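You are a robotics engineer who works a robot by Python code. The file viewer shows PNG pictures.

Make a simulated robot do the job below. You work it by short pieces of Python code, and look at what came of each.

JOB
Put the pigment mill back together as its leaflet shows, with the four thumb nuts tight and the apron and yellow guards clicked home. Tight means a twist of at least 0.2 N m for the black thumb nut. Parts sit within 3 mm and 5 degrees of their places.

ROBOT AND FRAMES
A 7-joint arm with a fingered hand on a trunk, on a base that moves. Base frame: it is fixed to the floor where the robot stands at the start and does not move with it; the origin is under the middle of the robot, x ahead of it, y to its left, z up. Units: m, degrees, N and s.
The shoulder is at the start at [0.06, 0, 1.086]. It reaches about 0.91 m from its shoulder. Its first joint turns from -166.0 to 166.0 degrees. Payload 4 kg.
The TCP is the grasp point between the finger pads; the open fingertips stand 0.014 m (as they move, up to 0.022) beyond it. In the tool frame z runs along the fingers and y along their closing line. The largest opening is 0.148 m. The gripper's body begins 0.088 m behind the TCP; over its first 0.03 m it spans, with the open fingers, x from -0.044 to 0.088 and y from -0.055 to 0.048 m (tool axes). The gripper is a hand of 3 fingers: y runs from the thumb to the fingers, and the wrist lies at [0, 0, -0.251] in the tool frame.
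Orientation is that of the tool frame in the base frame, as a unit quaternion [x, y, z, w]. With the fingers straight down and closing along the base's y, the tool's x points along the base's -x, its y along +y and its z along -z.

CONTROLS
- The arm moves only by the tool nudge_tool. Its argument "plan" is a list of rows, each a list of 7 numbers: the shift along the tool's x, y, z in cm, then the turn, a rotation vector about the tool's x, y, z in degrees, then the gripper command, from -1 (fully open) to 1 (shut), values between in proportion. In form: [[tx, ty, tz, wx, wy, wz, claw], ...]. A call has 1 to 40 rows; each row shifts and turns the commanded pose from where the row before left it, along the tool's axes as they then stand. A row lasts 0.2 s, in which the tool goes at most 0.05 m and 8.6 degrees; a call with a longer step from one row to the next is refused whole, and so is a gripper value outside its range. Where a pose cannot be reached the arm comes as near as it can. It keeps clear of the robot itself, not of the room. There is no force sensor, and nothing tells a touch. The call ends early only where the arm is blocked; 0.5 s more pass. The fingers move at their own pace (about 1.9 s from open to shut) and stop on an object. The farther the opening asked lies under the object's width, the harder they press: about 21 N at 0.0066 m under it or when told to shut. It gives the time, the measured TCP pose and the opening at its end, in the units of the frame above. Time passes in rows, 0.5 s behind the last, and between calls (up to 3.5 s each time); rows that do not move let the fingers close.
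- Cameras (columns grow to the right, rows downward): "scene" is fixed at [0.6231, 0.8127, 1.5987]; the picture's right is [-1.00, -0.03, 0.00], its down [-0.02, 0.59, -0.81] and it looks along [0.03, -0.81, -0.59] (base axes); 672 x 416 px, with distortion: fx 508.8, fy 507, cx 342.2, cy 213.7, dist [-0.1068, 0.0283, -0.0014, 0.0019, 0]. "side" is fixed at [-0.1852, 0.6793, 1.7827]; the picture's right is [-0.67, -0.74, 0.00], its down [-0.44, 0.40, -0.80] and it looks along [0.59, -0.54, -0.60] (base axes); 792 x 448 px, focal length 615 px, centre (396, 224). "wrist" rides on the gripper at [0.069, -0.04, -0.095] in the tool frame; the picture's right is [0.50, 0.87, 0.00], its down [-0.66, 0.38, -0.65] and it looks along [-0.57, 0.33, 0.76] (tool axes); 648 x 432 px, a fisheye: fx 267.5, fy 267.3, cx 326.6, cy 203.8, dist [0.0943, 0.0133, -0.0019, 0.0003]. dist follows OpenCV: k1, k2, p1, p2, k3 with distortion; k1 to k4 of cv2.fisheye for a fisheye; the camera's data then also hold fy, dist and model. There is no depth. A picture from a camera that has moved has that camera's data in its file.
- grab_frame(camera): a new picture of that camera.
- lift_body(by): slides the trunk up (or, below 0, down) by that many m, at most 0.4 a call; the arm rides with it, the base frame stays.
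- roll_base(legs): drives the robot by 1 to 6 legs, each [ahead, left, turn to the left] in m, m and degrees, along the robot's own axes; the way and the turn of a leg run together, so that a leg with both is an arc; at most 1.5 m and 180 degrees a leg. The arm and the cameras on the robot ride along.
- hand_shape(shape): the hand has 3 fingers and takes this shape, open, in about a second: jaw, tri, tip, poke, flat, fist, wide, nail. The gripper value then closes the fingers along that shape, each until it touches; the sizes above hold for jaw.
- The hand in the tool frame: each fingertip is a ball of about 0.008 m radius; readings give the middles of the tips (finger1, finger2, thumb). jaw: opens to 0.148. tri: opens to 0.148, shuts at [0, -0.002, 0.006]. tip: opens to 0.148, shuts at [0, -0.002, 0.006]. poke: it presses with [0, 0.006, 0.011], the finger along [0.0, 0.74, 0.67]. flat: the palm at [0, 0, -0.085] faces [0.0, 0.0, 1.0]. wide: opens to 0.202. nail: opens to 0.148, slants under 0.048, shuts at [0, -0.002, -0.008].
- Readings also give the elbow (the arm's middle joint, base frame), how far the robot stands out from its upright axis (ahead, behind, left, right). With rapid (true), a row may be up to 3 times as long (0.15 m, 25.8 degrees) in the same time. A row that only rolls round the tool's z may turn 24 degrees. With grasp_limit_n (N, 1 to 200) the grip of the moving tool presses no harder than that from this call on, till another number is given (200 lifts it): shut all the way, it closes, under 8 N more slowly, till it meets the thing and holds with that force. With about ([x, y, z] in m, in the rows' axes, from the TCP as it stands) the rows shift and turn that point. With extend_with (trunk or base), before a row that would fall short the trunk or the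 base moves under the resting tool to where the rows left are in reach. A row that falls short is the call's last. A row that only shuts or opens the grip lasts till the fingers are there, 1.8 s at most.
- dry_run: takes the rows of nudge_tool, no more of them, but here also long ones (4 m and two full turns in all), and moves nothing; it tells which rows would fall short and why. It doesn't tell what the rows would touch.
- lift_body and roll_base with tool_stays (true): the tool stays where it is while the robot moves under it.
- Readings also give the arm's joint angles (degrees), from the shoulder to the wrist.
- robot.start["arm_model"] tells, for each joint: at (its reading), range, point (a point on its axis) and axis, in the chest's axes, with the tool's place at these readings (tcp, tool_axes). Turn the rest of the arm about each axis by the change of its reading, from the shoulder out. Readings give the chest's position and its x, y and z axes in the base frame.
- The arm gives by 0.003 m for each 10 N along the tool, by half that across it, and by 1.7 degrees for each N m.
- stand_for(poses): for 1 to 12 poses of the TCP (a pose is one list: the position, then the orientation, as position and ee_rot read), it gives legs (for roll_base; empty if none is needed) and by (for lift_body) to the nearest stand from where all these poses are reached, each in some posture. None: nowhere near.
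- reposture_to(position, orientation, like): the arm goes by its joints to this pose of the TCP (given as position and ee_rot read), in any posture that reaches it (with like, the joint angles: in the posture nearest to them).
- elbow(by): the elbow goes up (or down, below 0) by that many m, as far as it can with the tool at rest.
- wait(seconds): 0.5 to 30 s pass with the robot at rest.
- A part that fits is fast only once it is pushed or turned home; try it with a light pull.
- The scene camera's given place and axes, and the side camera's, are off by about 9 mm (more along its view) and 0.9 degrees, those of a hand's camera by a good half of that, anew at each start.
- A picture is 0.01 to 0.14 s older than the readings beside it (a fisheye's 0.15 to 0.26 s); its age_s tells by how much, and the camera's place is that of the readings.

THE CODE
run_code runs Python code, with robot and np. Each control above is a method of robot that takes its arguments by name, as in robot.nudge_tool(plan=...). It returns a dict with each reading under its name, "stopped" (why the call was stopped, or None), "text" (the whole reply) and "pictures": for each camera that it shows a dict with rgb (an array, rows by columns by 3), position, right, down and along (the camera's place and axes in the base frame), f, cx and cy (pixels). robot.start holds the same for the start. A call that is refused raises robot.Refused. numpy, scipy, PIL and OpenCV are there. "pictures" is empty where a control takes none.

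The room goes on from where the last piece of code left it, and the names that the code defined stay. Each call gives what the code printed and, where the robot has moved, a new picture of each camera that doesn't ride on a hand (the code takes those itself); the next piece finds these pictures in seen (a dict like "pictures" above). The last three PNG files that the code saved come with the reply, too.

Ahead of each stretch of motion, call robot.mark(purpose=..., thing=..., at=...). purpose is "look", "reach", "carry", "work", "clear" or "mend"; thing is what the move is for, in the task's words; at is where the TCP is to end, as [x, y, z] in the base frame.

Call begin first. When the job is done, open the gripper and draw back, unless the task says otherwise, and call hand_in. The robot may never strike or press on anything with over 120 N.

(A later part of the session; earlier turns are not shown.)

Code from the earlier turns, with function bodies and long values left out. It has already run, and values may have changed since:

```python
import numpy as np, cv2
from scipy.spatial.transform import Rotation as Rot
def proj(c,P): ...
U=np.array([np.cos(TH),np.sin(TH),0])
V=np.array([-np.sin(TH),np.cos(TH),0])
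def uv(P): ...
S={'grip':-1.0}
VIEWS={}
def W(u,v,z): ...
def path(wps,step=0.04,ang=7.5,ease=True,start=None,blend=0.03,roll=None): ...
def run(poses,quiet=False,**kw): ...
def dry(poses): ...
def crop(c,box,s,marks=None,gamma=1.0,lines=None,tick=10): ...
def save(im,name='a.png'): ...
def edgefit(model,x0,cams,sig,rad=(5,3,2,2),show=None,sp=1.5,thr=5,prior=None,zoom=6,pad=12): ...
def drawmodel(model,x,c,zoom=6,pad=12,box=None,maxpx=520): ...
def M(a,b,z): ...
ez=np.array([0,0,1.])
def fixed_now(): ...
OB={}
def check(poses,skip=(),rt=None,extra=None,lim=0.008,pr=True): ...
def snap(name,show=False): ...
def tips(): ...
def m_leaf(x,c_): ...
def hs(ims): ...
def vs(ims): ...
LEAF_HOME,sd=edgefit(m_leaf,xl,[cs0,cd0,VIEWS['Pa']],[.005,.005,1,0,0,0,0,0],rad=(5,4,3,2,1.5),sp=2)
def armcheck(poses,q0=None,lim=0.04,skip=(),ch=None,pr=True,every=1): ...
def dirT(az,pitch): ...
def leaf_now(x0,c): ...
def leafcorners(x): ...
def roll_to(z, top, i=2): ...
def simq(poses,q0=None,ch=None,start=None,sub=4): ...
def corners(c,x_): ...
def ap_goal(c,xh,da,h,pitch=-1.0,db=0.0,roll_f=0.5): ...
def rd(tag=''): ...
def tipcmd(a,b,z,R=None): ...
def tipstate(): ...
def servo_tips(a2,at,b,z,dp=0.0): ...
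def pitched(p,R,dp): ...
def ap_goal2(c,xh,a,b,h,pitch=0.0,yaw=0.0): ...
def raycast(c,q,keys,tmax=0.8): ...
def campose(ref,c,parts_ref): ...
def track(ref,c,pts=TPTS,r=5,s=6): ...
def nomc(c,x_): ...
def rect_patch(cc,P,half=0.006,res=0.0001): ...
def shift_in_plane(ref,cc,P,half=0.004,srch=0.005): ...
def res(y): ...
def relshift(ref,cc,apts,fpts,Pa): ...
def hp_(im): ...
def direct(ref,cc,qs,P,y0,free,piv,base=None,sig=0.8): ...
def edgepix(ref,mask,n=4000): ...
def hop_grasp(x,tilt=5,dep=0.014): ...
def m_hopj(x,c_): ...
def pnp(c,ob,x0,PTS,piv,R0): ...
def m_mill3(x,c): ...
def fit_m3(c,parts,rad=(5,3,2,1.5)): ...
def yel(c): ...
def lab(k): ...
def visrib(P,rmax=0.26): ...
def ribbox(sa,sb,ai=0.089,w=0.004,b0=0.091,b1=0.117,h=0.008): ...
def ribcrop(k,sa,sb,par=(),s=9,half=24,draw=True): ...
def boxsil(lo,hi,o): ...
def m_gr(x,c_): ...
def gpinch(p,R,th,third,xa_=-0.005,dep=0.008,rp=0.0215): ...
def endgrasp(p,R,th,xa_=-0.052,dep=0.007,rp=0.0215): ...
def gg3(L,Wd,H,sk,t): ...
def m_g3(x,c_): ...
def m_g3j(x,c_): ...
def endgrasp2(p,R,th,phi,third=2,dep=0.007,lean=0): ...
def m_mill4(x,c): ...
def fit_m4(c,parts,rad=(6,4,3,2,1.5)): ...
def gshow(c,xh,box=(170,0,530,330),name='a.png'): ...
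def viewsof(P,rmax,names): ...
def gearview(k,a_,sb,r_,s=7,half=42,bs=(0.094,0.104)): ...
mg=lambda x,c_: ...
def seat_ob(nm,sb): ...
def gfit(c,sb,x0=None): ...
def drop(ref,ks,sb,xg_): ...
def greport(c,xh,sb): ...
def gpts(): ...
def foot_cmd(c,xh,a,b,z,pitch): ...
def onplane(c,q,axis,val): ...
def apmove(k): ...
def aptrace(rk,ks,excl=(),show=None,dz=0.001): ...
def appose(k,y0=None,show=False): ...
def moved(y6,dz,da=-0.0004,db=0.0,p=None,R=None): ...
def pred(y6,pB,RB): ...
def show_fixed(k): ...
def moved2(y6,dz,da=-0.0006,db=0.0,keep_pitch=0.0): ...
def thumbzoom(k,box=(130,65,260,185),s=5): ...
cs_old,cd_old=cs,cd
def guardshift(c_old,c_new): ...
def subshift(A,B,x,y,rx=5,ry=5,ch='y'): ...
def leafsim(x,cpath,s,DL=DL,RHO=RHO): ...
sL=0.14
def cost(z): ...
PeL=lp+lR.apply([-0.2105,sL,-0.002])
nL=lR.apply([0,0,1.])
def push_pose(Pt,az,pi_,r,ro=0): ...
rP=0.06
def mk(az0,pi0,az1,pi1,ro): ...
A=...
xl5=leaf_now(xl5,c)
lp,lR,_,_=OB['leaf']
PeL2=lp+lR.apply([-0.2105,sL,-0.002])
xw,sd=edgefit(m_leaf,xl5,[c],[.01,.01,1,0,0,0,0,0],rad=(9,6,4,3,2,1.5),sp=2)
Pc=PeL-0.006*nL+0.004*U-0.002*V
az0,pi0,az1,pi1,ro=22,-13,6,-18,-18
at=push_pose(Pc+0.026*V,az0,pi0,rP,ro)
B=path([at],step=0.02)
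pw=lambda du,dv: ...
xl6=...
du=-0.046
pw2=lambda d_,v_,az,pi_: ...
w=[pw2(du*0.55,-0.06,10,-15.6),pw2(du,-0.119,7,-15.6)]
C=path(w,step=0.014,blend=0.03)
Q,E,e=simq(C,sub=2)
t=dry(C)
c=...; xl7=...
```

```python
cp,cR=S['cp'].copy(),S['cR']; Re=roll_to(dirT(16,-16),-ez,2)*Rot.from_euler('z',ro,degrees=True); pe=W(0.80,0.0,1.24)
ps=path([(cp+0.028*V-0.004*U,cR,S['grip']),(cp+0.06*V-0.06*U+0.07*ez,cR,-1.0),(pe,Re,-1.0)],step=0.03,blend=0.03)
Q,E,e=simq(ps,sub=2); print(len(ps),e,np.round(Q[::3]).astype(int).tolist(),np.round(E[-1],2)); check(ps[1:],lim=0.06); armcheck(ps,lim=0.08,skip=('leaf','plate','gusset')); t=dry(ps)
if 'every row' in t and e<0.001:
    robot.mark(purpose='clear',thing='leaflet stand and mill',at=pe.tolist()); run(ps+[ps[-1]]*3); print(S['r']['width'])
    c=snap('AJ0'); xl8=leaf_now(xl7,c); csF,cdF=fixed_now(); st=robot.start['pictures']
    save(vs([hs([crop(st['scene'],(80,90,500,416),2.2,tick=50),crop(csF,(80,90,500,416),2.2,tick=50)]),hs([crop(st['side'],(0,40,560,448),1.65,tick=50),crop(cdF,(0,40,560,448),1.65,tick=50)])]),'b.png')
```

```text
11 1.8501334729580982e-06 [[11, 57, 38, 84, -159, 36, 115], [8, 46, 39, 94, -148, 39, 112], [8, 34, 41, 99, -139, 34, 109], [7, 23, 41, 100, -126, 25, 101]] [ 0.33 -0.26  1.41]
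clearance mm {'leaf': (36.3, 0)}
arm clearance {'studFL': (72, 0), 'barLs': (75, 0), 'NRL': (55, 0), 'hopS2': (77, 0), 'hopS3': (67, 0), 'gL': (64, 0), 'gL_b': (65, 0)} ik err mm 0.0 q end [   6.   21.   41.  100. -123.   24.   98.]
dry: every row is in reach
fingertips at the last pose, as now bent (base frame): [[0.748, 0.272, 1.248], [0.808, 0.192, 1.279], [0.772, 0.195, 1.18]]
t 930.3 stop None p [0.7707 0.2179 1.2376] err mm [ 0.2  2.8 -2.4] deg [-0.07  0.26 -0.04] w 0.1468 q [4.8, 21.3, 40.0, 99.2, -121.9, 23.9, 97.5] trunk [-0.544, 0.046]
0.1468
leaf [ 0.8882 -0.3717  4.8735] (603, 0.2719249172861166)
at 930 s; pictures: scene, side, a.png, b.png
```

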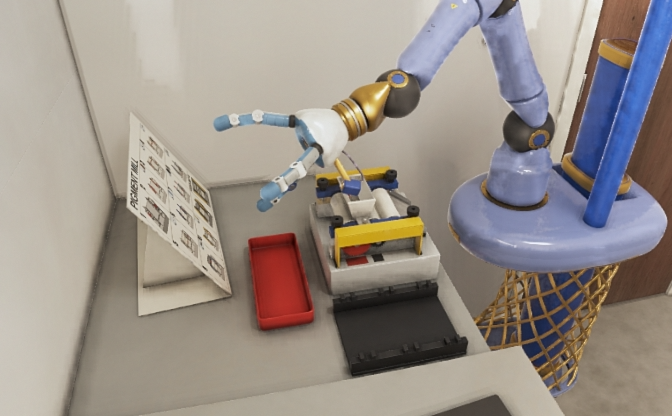

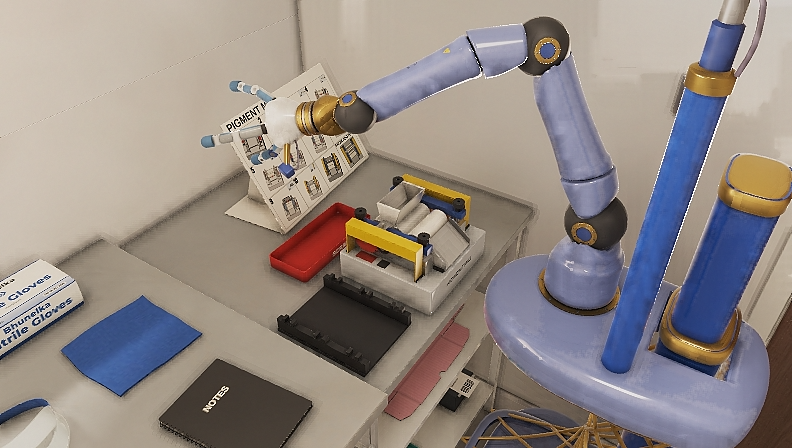

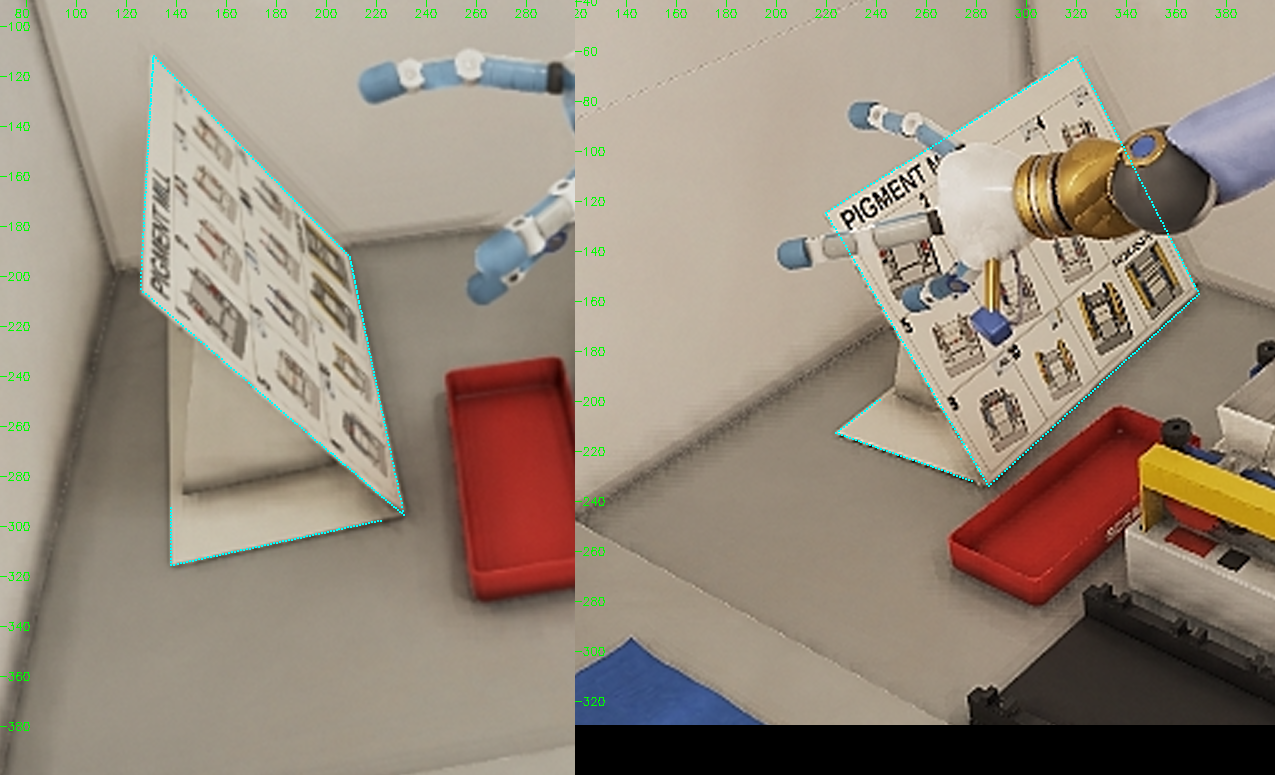

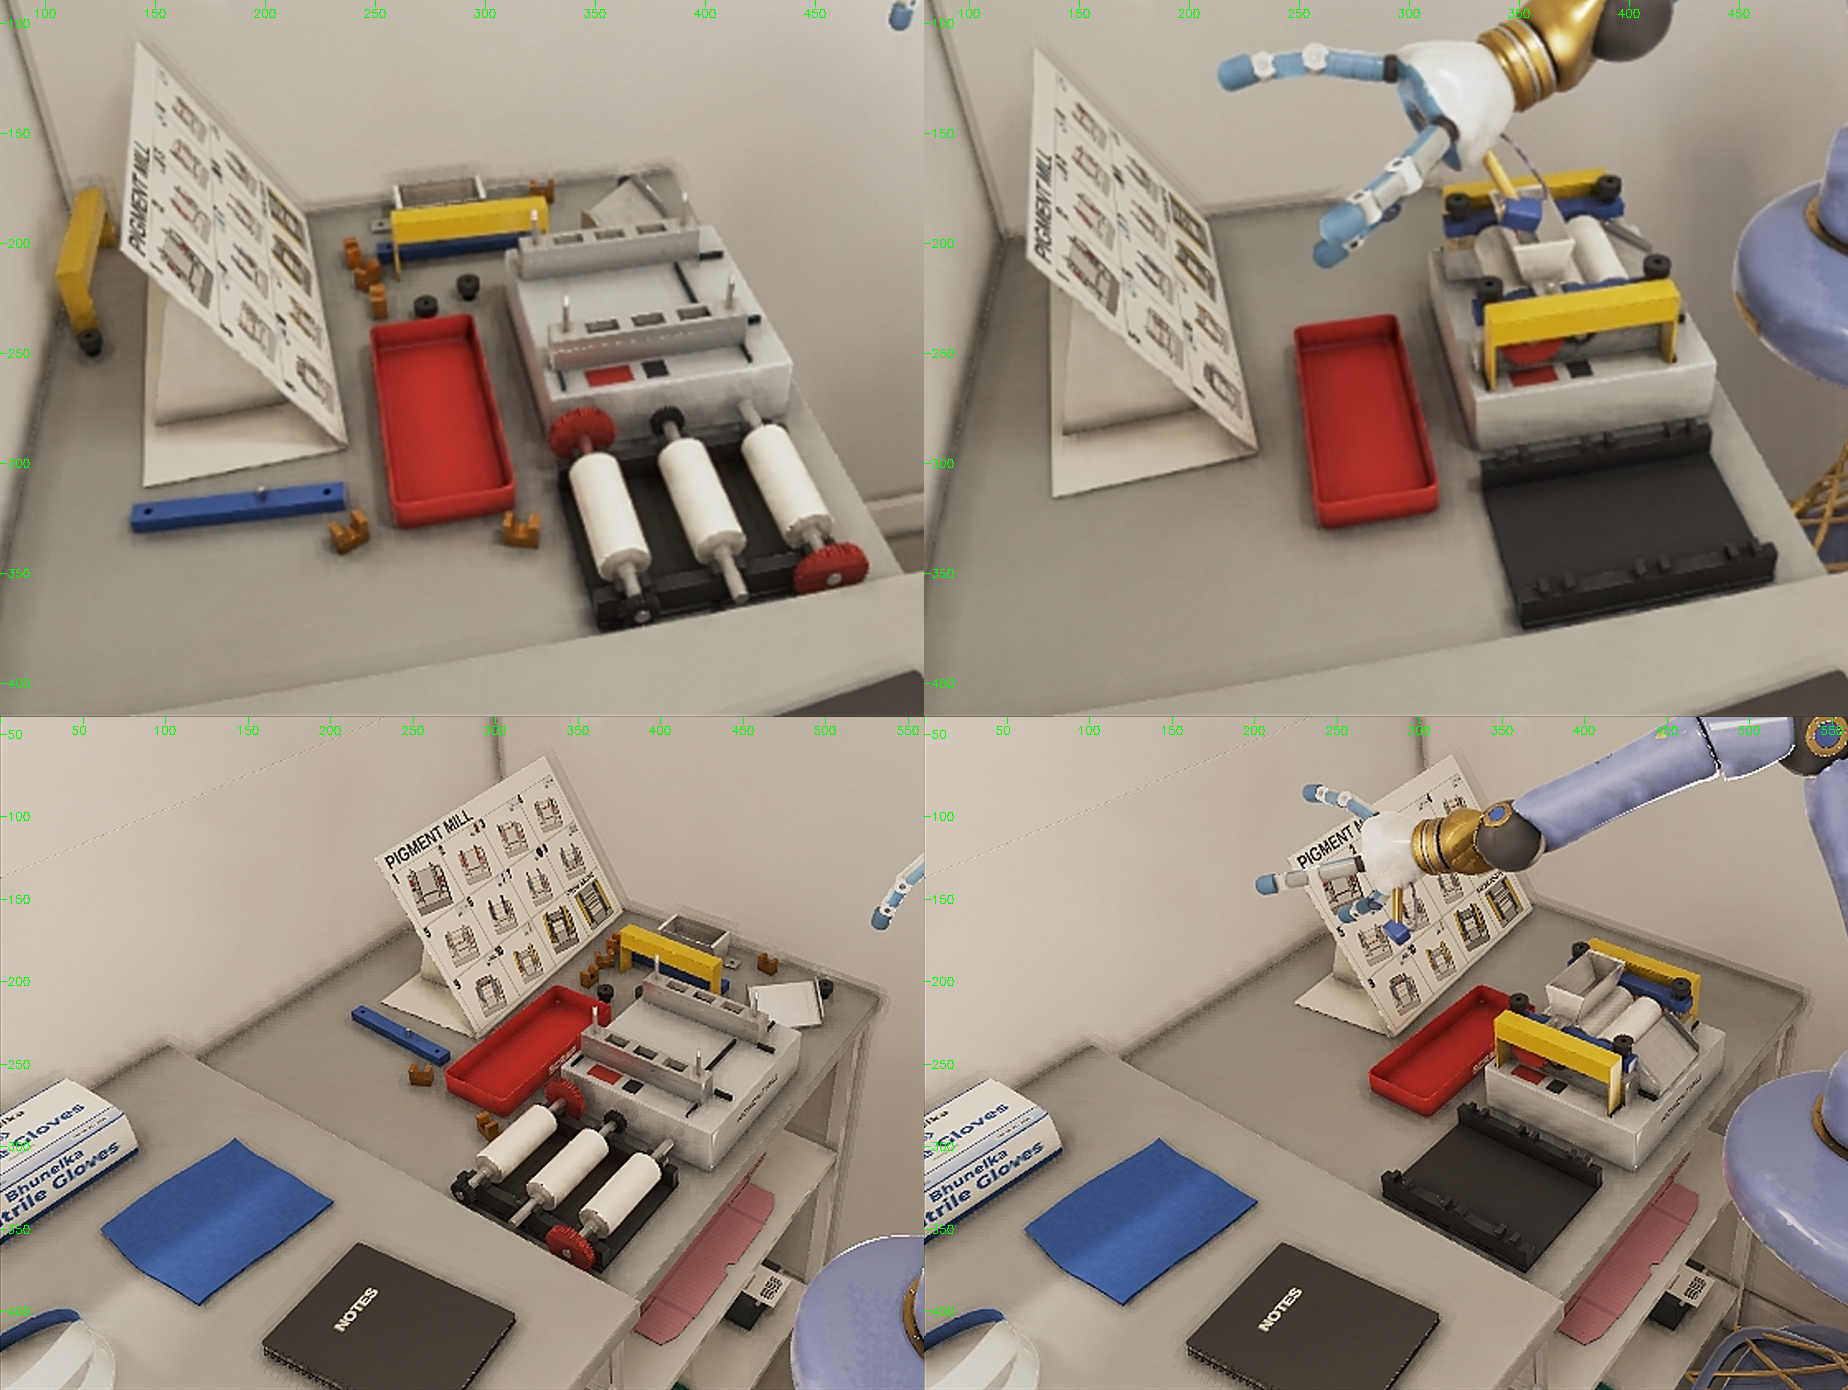

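```python
for nm,P,ch in (('L far top',M(0.0877,0.118,1.002),'y'),('L near top',M(-0.0877,0.118,1.002),'y'),('L near skirt',M(-0.08,0.118,0.9747),'y'),('R far top',M(0.0877,-0.105,1.002),'y'),('R mid top',M(0.0,-0.118,1.002),'y'),('hopper',M(0.05,0.054,1.03),'g'),('hopper2',M(-0.006,-0.054,1.03),'g'),('nut RL',M(0.08,0.075,1.012),'g'),('nut FL',M(-0.08,0.075,1.012),'g')):
    q=np.ravel(proj(cd_old,P)); print(nm,subshift(cd_old['rgb'],cdF['rgb'],int(round(q[0])),int(round(q[1])),ch=ch))
print('apron, wrist pictures before/after the mend:',track(VIEWS['Yr'],VIEWS['AH0'],[(226,268),(219,262),(212,273),(282,218),(256,185)]))
save(hs([crop(cdF,(325,160,500,325),5.5,tick=20),vs([crop(st['scene'],(465,0,535,55),8,tick=20),crop(cs_old,(465,0,535,55),8,tick=20)])]),'a.png')
```

```text
L far top ([-0.16, 0.22], 1.7)
L near top ([-0.05, 0.05], 1.8)
L near skirt ([-0.12, -0.05], 1.7)
R far top ([-0.01, 0.02], 0.9)
R mid top ([0.53, 0.19], 0.8)
hopper ([0.0, 0.05], 2.8)
hopper2 ([0.24, 0.13], 4.8)
nut RL ([0.0, -0.03], 1.3)
nut FL ([-0.03, -0.01], 1.7)
apron, wrist pictures before/after the mend: [(0.2, 0.4), (0.2, 0.2), (0.0, 0.0), (1.0, -1.2), (0.4, -0.6)]
at 930 s; pictures: a.png
```

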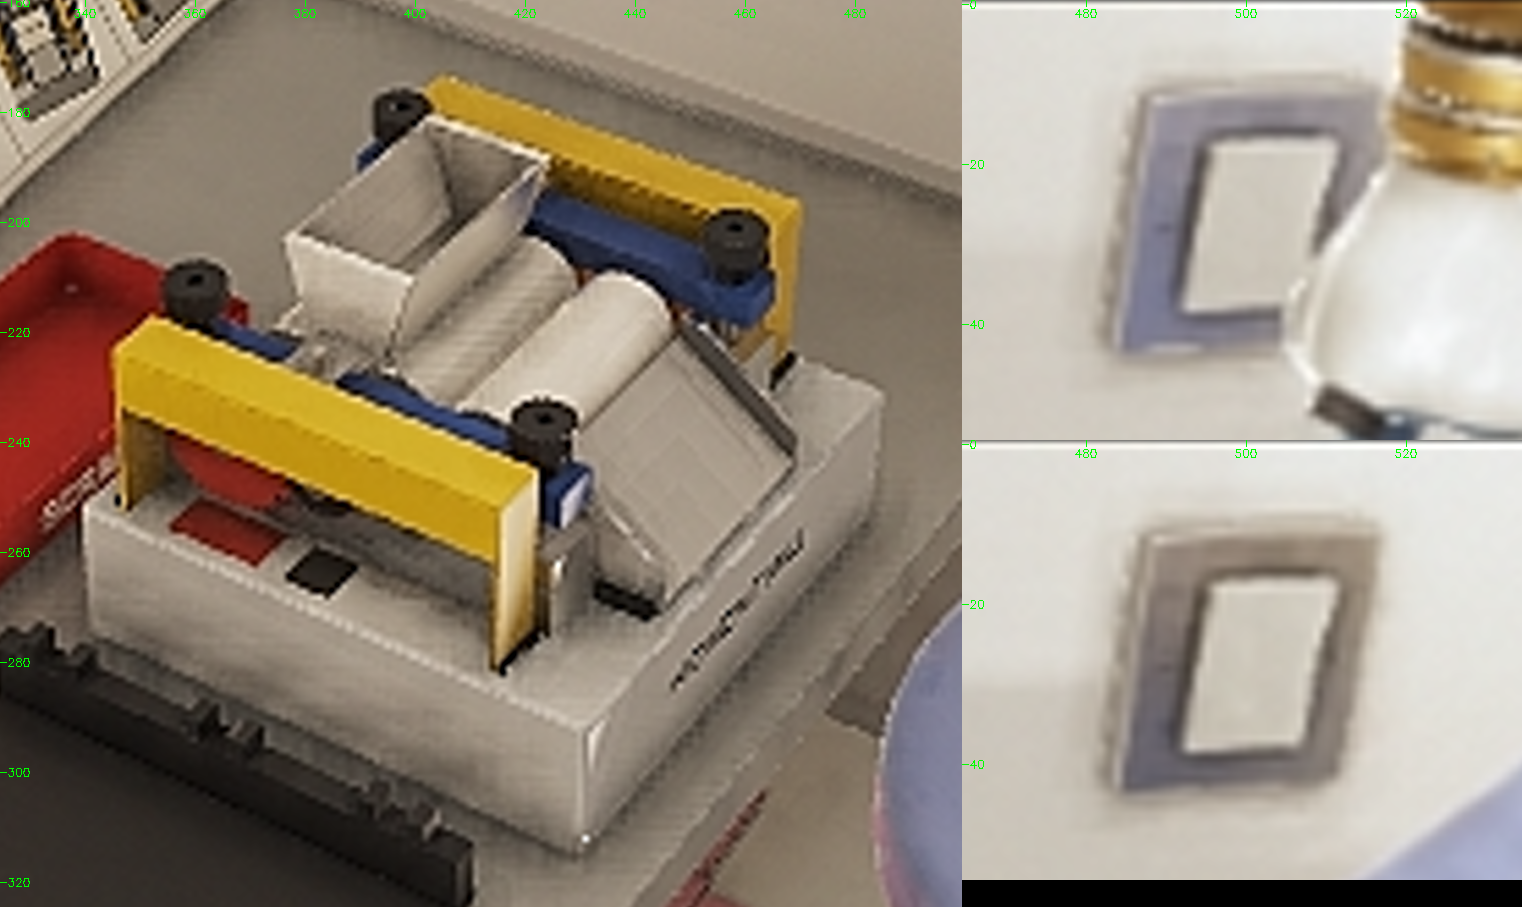

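Request:
hand_in()

```text
Handed in.
```

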